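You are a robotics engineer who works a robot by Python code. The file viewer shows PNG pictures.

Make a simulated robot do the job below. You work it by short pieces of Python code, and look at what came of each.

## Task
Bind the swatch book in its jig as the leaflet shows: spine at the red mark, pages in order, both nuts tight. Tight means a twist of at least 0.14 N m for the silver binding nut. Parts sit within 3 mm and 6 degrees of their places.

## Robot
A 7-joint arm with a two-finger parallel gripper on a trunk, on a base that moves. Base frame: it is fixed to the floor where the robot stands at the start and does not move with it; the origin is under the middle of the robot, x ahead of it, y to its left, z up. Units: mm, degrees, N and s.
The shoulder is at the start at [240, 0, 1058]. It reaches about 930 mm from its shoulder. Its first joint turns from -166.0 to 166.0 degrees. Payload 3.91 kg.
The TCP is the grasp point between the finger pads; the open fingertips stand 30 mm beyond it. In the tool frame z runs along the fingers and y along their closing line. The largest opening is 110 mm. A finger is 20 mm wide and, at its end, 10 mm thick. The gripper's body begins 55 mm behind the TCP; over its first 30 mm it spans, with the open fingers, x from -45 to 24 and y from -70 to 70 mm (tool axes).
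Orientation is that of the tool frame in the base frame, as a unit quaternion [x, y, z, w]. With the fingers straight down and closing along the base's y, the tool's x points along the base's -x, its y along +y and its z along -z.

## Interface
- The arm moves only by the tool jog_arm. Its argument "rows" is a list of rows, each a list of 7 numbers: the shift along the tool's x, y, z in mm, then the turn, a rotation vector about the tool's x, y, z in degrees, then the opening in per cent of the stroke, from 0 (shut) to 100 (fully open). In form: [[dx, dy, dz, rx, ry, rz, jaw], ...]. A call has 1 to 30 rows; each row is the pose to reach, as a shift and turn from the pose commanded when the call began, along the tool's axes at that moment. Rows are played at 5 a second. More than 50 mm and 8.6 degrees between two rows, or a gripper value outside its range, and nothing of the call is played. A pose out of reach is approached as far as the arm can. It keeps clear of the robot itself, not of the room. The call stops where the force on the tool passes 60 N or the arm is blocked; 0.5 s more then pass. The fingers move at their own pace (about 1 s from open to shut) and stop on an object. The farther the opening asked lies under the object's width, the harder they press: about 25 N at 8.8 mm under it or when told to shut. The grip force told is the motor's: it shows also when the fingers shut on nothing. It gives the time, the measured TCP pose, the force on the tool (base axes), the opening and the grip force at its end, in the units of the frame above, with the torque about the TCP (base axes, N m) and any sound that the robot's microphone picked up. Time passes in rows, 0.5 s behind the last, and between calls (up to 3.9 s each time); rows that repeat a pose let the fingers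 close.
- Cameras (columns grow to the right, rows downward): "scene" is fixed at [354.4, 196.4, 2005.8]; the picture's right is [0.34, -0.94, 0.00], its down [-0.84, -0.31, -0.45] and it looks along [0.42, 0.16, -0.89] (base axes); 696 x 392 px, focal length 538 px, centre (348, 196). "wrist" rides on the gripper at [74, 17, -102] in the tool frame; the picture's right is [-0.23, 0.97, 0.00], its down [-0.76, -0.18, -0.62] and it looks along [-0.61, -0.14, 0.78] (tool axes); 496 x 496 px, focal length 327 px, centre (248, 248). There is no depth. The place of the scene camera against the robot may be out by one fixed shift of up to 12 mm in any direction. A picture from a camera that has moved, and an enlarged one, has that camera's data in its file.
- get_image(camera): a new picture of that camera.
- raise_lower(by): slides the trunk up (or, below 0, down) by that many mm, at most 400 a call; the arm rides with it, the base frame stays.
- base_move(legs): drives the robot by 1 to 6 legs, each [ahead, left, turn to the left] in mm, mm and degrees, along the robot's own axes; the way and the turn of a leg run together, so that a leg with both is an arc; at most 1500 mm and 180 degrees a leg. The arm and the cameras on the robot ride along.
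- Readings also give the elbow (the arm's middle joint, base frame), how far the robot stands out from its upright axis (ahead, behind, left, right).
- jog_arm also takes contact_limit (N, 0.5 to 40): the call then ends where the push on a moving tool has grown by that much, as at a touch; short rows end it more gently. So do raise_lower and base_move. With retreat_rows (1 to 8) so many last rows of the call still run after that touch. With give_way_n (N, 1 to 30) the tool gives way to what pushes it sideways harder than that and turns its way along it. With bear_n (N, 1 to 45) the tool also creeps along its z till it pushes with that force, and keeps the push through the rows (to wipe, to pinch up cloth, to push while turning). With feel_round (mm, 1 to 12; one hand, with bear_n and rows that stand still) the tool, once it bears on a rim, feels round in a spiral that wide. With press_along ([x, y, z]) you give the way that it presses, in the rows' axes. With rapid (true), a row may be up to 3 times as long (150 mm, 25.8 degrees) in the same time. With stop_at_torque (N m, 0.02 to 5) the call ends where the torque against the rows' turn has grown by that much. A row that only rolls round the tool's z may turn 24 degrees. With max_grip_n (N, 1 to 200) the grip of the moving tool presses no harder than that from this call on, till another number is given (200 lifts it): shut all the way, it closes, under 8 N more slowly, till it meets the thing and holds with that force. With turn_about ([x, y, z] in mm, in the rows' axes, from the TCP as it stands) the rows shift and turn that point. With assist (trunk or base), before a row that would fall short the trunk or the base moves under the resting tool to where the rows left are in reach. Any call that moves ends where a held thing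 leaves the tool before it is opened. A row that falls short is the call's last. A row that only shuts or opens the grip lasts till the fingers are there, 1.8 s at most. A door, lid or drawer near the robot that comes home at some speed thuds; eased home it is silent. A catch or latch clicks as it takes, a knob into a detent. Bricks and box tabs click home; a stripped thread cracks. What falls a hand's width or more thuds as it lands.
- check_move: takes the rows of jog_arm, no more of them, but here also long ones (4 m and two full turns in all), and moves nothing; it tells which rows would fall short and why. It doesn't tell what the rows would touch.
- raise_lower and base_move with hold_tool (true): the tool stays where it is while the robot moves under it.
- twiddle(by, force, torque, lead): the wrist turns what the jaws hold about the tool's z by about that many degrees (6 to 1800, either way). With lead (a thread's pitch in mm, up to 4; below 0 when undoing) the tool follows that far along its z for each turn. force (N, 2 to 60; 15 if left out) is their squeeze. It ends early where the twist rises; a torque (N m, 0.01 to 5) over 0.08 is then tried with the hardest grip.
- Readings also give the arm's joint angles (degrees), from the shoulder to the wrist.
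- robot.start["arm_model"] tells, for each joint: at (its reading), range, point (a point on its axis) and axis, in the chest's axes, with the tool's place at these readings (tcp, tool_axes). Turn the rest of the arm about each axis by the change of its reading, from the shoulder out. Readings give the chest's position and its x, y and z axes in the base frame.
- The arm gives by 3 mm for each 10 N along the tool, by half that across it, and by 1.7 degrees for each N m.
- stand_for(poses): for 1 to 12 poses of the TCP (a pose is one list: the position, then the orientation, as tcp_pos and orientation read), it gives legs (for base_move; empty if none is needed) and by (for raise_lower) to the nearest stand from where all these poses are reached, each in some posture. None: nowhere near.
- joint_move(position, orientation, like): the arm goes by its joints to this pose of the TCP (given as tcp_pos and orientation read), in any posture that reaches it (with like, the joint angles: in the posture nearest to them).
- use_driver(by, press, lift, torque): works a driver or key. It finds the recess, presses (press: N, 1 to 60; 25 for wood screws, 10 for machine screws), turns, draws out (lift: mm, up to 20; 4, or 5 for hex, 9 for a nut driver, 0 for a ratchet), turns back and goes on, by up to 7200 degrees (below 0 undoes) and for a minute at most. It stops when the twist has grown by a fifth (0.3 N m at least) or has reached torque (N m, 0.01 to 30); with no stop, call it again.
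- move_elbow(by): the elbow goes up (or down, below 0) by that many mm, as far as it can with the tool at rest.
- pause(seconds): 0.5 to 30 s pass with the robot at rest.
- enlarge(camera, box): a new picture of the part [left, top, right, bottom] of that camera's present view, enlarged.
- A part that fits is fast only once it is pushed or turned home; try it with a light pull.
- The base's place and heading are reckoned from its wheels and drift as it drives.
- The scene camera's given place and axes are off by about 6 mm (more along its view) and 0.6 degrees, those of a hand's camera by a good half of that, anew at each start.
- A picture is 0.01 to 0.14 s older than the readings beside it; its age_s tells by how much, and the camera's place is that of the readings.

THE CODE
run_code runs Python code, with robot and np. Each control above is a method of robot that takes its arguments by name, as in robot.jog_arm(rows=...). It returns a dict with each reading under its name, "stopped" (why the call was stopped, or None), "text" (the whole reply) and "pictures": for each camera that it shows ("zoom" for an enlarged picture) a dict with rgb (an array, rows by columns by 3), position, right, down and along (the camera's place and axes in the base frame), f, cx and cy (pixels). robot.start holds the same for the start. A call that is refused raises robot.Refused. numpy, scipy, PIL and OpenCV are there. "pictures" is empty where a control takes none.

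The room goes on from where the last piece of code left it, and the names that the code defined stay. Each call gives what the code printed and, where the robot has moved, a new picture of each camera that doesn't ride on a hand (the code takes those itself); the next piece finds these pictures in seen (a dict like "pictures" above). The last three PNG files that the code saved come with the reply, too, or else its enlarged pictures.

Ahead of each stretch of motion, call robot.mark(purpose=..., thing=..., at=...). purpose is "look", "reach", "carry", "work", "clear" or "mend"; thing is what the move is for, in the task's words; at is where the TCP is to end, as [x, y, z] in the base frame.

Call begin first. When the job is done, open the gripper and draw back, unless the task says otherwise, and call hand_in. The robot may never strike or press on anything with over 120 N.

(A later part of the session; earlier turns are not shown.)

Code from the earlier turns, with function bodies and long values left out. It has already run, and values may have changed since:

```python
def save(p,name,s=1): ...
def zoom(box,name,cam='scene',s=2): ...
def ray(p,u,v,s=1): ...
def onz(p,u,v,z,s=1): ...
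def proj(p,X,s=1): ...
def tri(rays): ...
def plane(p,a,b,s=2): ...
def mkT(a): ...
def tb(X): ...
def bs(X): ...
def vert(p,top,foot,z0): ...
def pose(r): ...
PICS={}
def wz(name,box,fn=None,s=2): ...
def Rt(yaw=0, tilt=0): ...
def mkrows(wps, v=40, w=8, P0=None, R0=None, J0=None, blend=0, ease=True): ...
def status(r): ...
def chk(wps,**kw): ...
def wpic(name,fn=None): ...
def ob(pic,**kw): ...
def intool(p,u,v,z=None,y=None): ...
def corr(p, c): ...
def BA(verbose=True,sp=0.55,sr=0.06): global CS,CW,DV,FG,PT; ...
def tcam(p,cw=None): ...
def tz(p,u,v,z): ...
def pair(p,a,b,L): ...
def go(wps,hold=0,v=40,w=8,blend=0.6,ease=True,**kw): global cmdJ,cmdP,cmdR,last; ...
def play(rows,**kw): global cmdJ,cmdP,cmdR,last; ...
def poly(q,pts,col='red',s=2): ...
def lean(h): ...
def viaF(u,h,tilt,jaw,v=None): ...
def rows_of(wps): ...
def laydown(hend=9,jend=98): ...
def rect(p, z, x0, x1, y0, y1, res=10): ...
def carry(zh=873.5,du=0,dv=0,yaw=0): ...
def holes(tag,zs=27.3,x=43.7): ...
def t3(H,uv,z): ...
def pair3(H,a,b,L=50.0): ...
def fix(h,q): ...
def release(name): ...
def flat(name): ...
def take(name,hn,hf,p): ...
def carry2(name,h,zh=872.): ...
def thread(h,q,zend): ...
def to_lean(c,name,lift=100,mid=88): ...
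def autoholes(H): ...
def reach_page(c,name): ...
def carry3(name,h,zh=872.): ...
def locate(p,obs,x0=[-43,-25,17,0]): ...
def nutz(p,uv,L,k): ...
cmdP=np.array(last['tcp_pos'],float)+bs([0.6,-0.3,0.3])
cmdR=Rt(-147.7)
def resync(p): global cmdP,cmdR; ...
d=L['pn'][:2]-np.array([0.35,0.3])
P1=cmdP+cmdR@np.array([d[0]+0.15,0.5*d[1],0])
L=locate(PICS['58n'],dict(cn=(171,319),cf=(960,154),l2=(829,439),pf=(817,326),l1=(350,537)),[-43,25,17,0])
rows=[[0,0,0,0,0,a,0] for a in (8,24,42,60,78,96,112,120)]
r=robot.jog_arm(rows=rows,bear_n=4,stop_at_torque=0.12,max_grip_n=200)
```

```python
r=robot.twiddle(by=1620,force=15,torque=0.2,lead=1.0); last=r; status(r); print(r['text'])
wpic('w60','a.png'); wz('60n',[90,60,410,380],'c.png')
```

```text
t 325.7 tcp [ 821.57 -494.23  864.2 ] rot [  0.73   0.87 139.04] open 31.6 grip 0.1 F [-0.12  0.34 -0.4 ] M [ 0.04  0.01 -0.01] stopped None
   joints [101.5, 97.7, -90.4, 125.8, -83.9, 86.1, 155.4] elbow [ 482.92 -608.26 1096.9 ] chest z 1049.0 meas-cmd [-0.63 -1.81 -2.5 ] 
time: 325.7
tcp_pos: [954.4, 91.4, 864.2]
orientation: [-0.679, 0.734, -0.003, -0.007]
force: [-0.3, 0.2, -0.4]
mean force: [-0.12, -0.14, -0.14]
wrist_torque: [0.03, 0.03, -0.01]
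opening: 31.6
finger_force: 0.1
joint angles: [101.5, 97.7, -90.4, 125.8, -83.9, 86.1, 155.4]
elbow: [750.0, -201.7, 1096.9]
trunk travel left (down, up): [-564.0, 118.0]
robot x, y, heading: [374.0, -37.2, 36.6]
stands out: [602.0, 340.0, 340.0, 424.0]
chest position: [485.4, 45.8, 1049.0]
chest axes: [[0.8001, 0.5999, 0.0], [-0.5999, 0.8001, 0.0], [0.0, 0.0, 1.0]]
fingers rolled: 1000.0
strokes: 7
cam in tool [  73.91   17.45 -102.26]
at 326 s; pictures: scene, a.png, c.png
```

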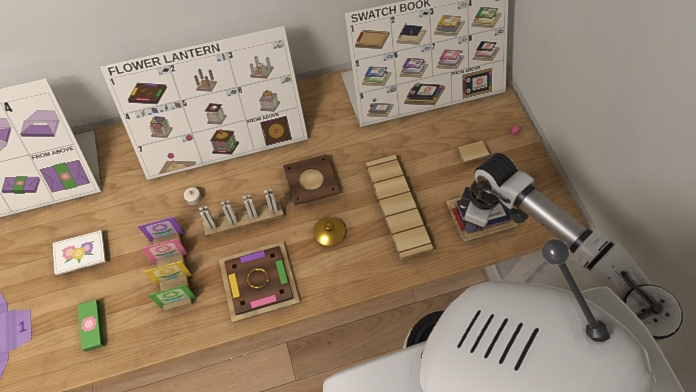

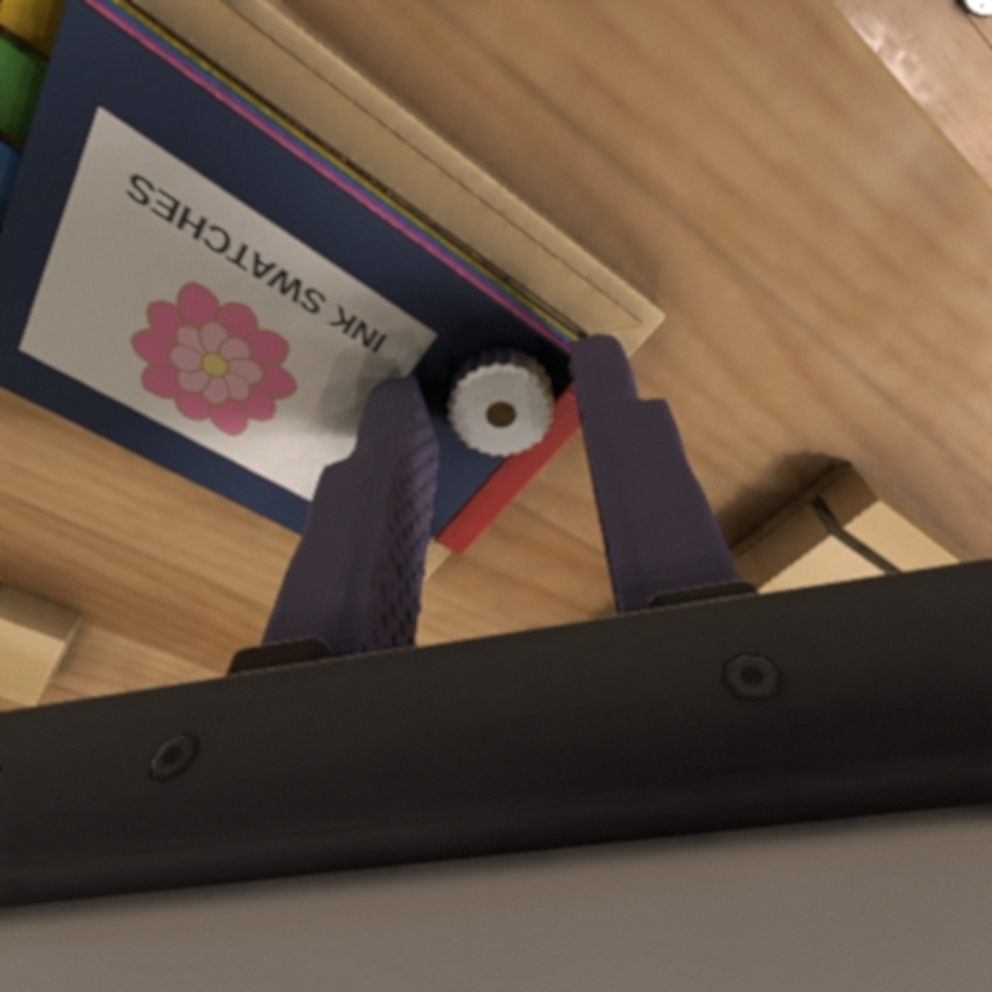

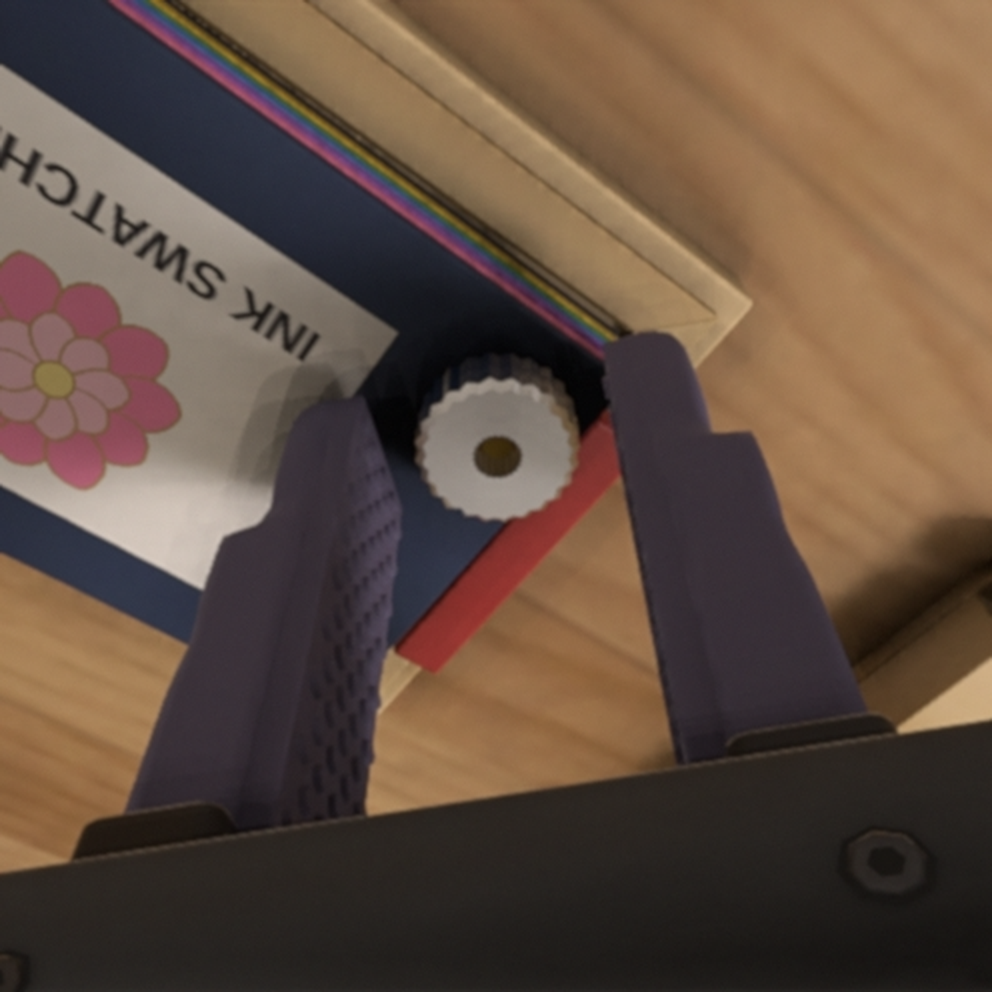

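```python
L=locate(PICS['w60'],dict(l1=(437,332),fl=(214,364),l3=(20,348)),[20,-35,6,-139]); print(L['pn'],L['l1']); nutz(PICS['60n'],(498,456),L,'pn')
r=robot.twiddle(by=720,force=15,torque=0.2,lead=1.0); last=r; status(r); print(r['text'])
wpic('w61','a.png'); wz('61n',[90,60,410,380],'c.png')
```

```text
fit [  15.82  -47.07    7.13 -220.21] res [-0.03  0.3   0.15 -0.73 -0.12  0.41]
[ 0.01  0.1  25.33] [16.67 -9.91 33.53]
nut top [-0.01  0.2  23.4 ] over cover 10.129077736438632
t 357.8 tcp [ 821.86 -493.32  863.5 ] rot [  -0.7    -0.   -152.85] open 32.4 grip 0.0 F [ 0.54  0.72 -0.3 ] M [-0.01 -0.02  0.03] stopped the twist at the wrist rose to the torque asked for
   joints [101.4, 104.2, -93.9, 125.9, -80.4, 79.2, 86.2] elbow [ 485.62 -602.42 1133.6 ] chest z 1049.0 meas-cmd [-0.34 -0.9  -3.2 ] 
time: 357.8
tcp_pos: [954.1, 92.3, 863.5]
orientation: [0.974, -0.228, -0.002, 0.004]
force: [0.0, 0.9, -0.3]
mean force: [-0.07, 0.05, -0.07]
wrist_torque: [0.0, -0.02, 0.03]
opening: 32.4
finger_force: 0.0
joint angles: [101.4, 104.2, -93.9, 125.9, -80.4, 79.2, 86.2]
elbow: [748.7, -195.4, 1133.6]
trunk travel left (down, up): [-563.0, 119.0]
robot x, y, heading: [374.0, -37.2, 36.6]
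stands out: [605.0, 340.0, 340.0, 420.0]
chest position: [485.4, 45.8, 1049.0]
chest axes: [[0.8001, 0.5999, 0.0], [-0.5999, 0.8001, 0.0], [0.0, 0.0, 1.0]]
fingers rolled: 320.0
strokes: 4
stopped: the twist at the wrist rose to the torque asked for
cam in tool [  75.53   17.27 -102.21]
at 358 s; pictures: scene, a.png, c.png
```

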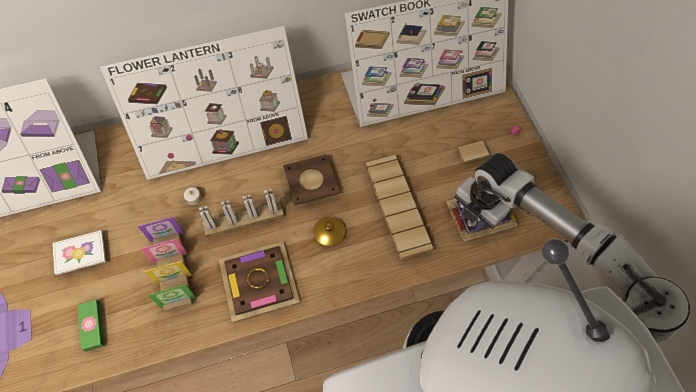

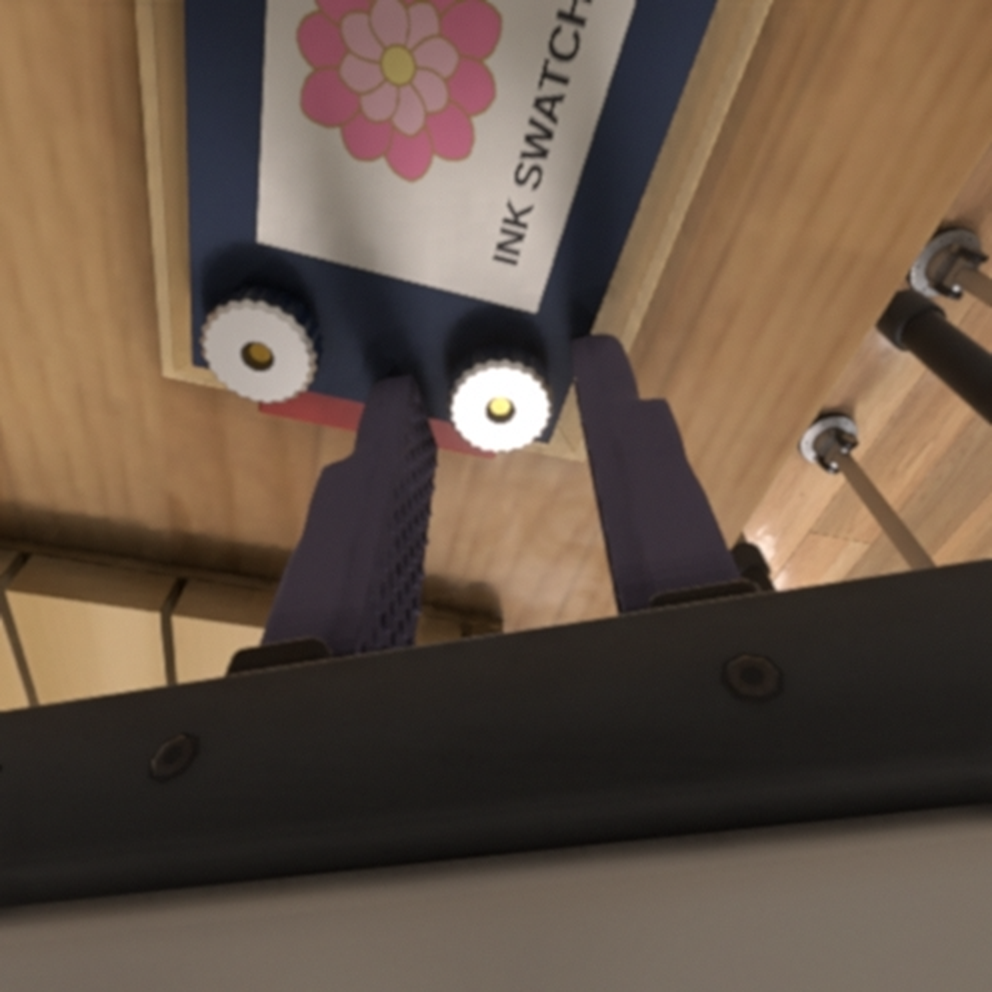

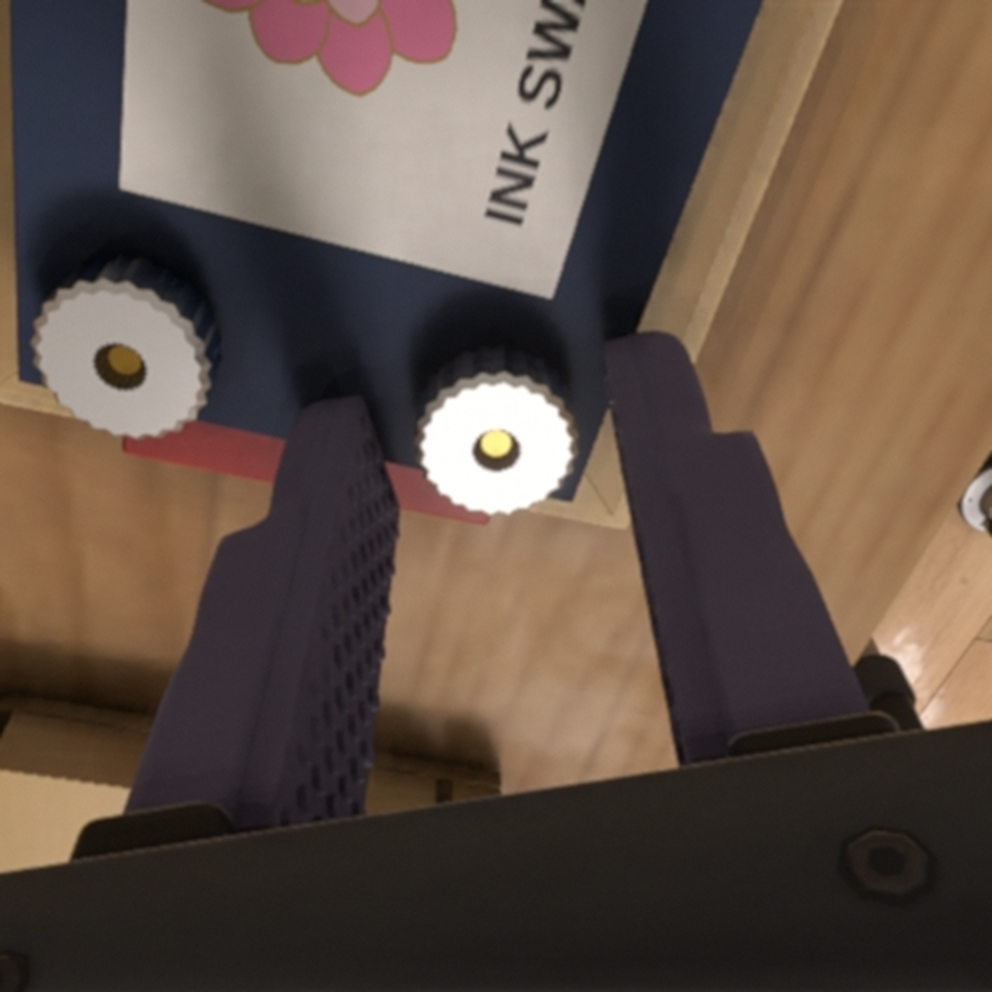

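```python
resync(PICS['w61']); cmdJ=32.4
E=bs([895,-360,985])
robot.mark(purpose='clear',thing='swatch book',at=list(E))
r=go([(cmdP+[0,0,22],cmdR,34),(cmdP+[0,0,55],cmdR,60),(E,cmdR,110)],v=34)
wpic('w62','a.png'); ze=zoom([435,178,530,248],'b.png')
se=robot.get_image(camera='scene')['pictures']['scene']; save(se,'c.png',2)
```

```text
resync [ 822.09 -493.82  863.68] [-0.13 -0.12 -0.16]
t 359.8 tcp [ 895.1  -359.55  985.3 ] rot [  -0.84   -0.42 -152.85] open 109.8 grip 0.1 F [-0.21  0.9  -0.3 ] M [-0.03 -0.02 -0.04] stopped None
   joints [80.2, 109.1, -77.4, 120.5, -67.2, 91.3, 105.7] elbow [ 612.38 -580.4  1172.  ] chest z 1047.5 meas-cmd [0.1  0.45 0.3 ] 
cam in tool [  73.79   17.12 -101.41]
at 360 s; pictures: scene, a.png, b.png, c.png
```

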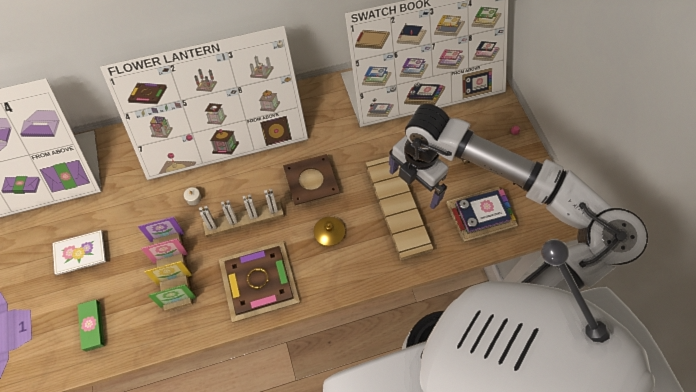

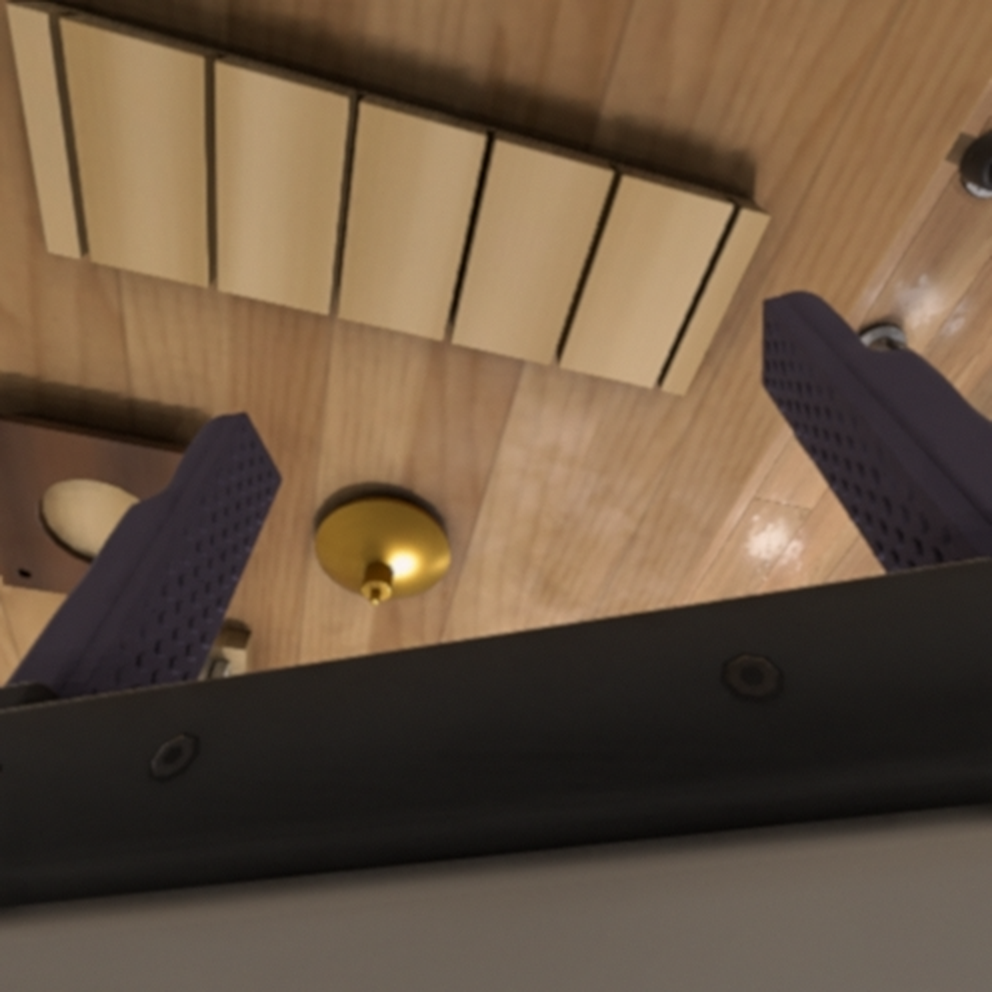

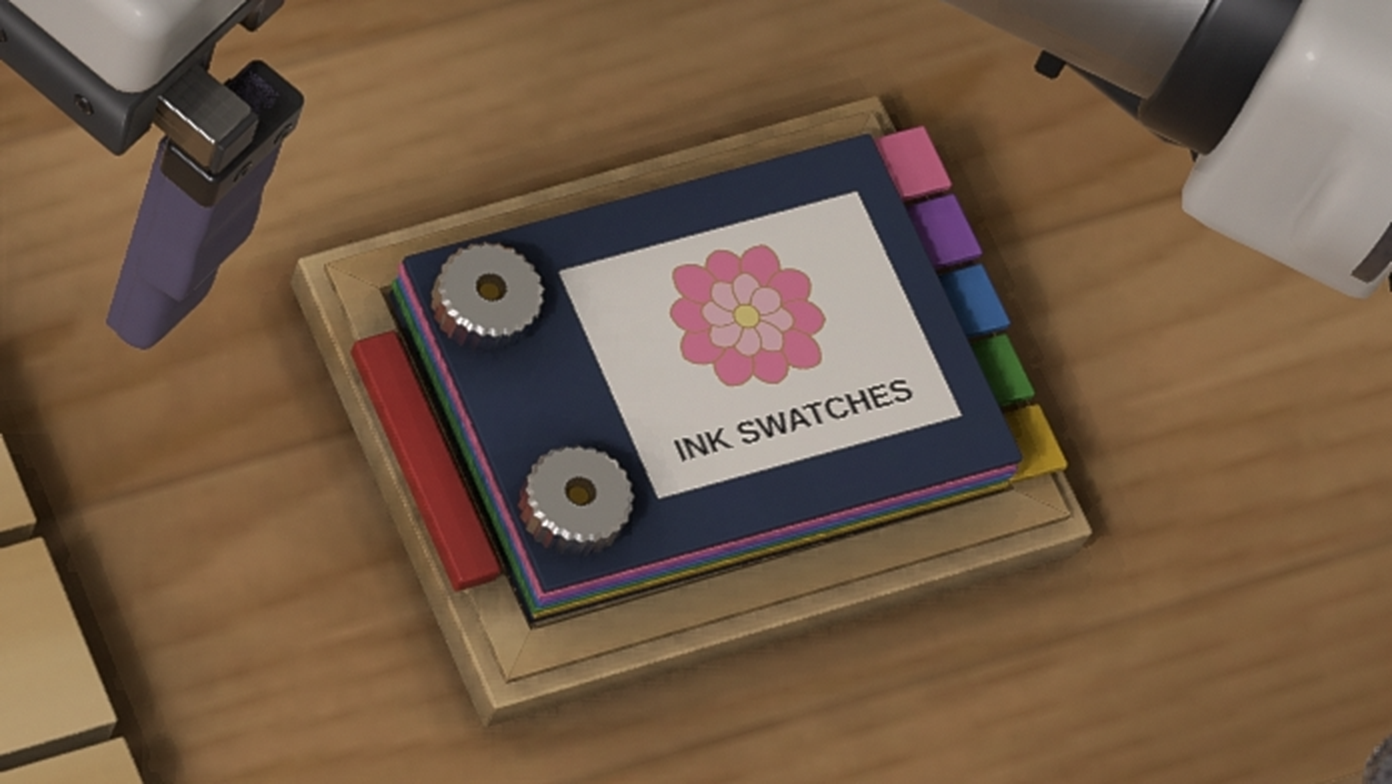

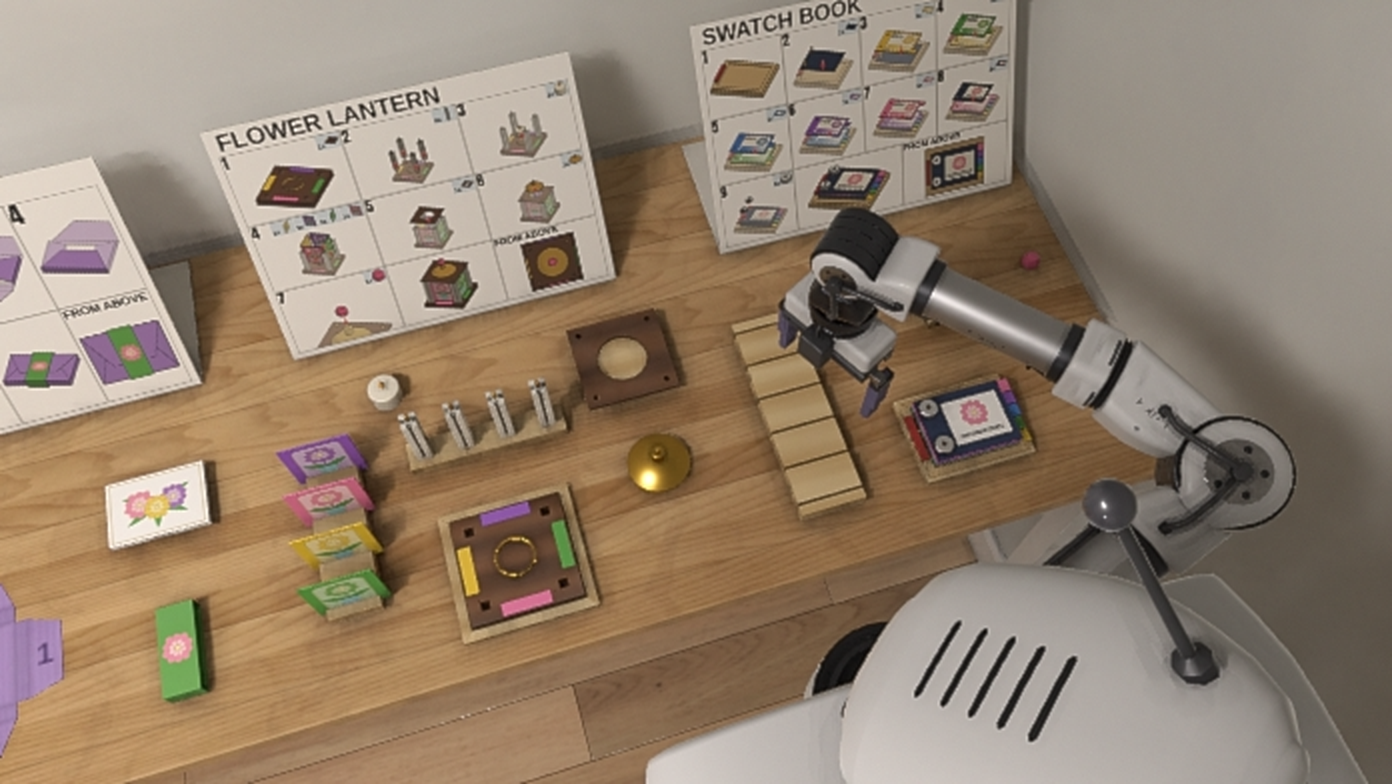

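```python
q=corr(ze,CS)
C=np.array([tb(onz(q,*uv,830.3,2)) for uv in [(405,259),(872,133),(1021,460),(547,587)]]); K=np.array([tb(onz(q,*uv,815.6,2)) for uv in [(383,290),(849,160),(1012,490),(530,629)]])
ang=lambda X: np.degrees(np.arctan2(*((X[0]+X[3]-X[1]-X[2])[[0,1]])))
print('offset',C.mean(0)[:2]-K.mean(0)[:2],'turn',ang(C)-ang(K))
```

```text
offset [ 0.49 -0.71] turn 0.7608143907506633
at 360 s; pictures: none, as the robot has not moved
```

Request:
hand_in()

```text
Handed in.
```

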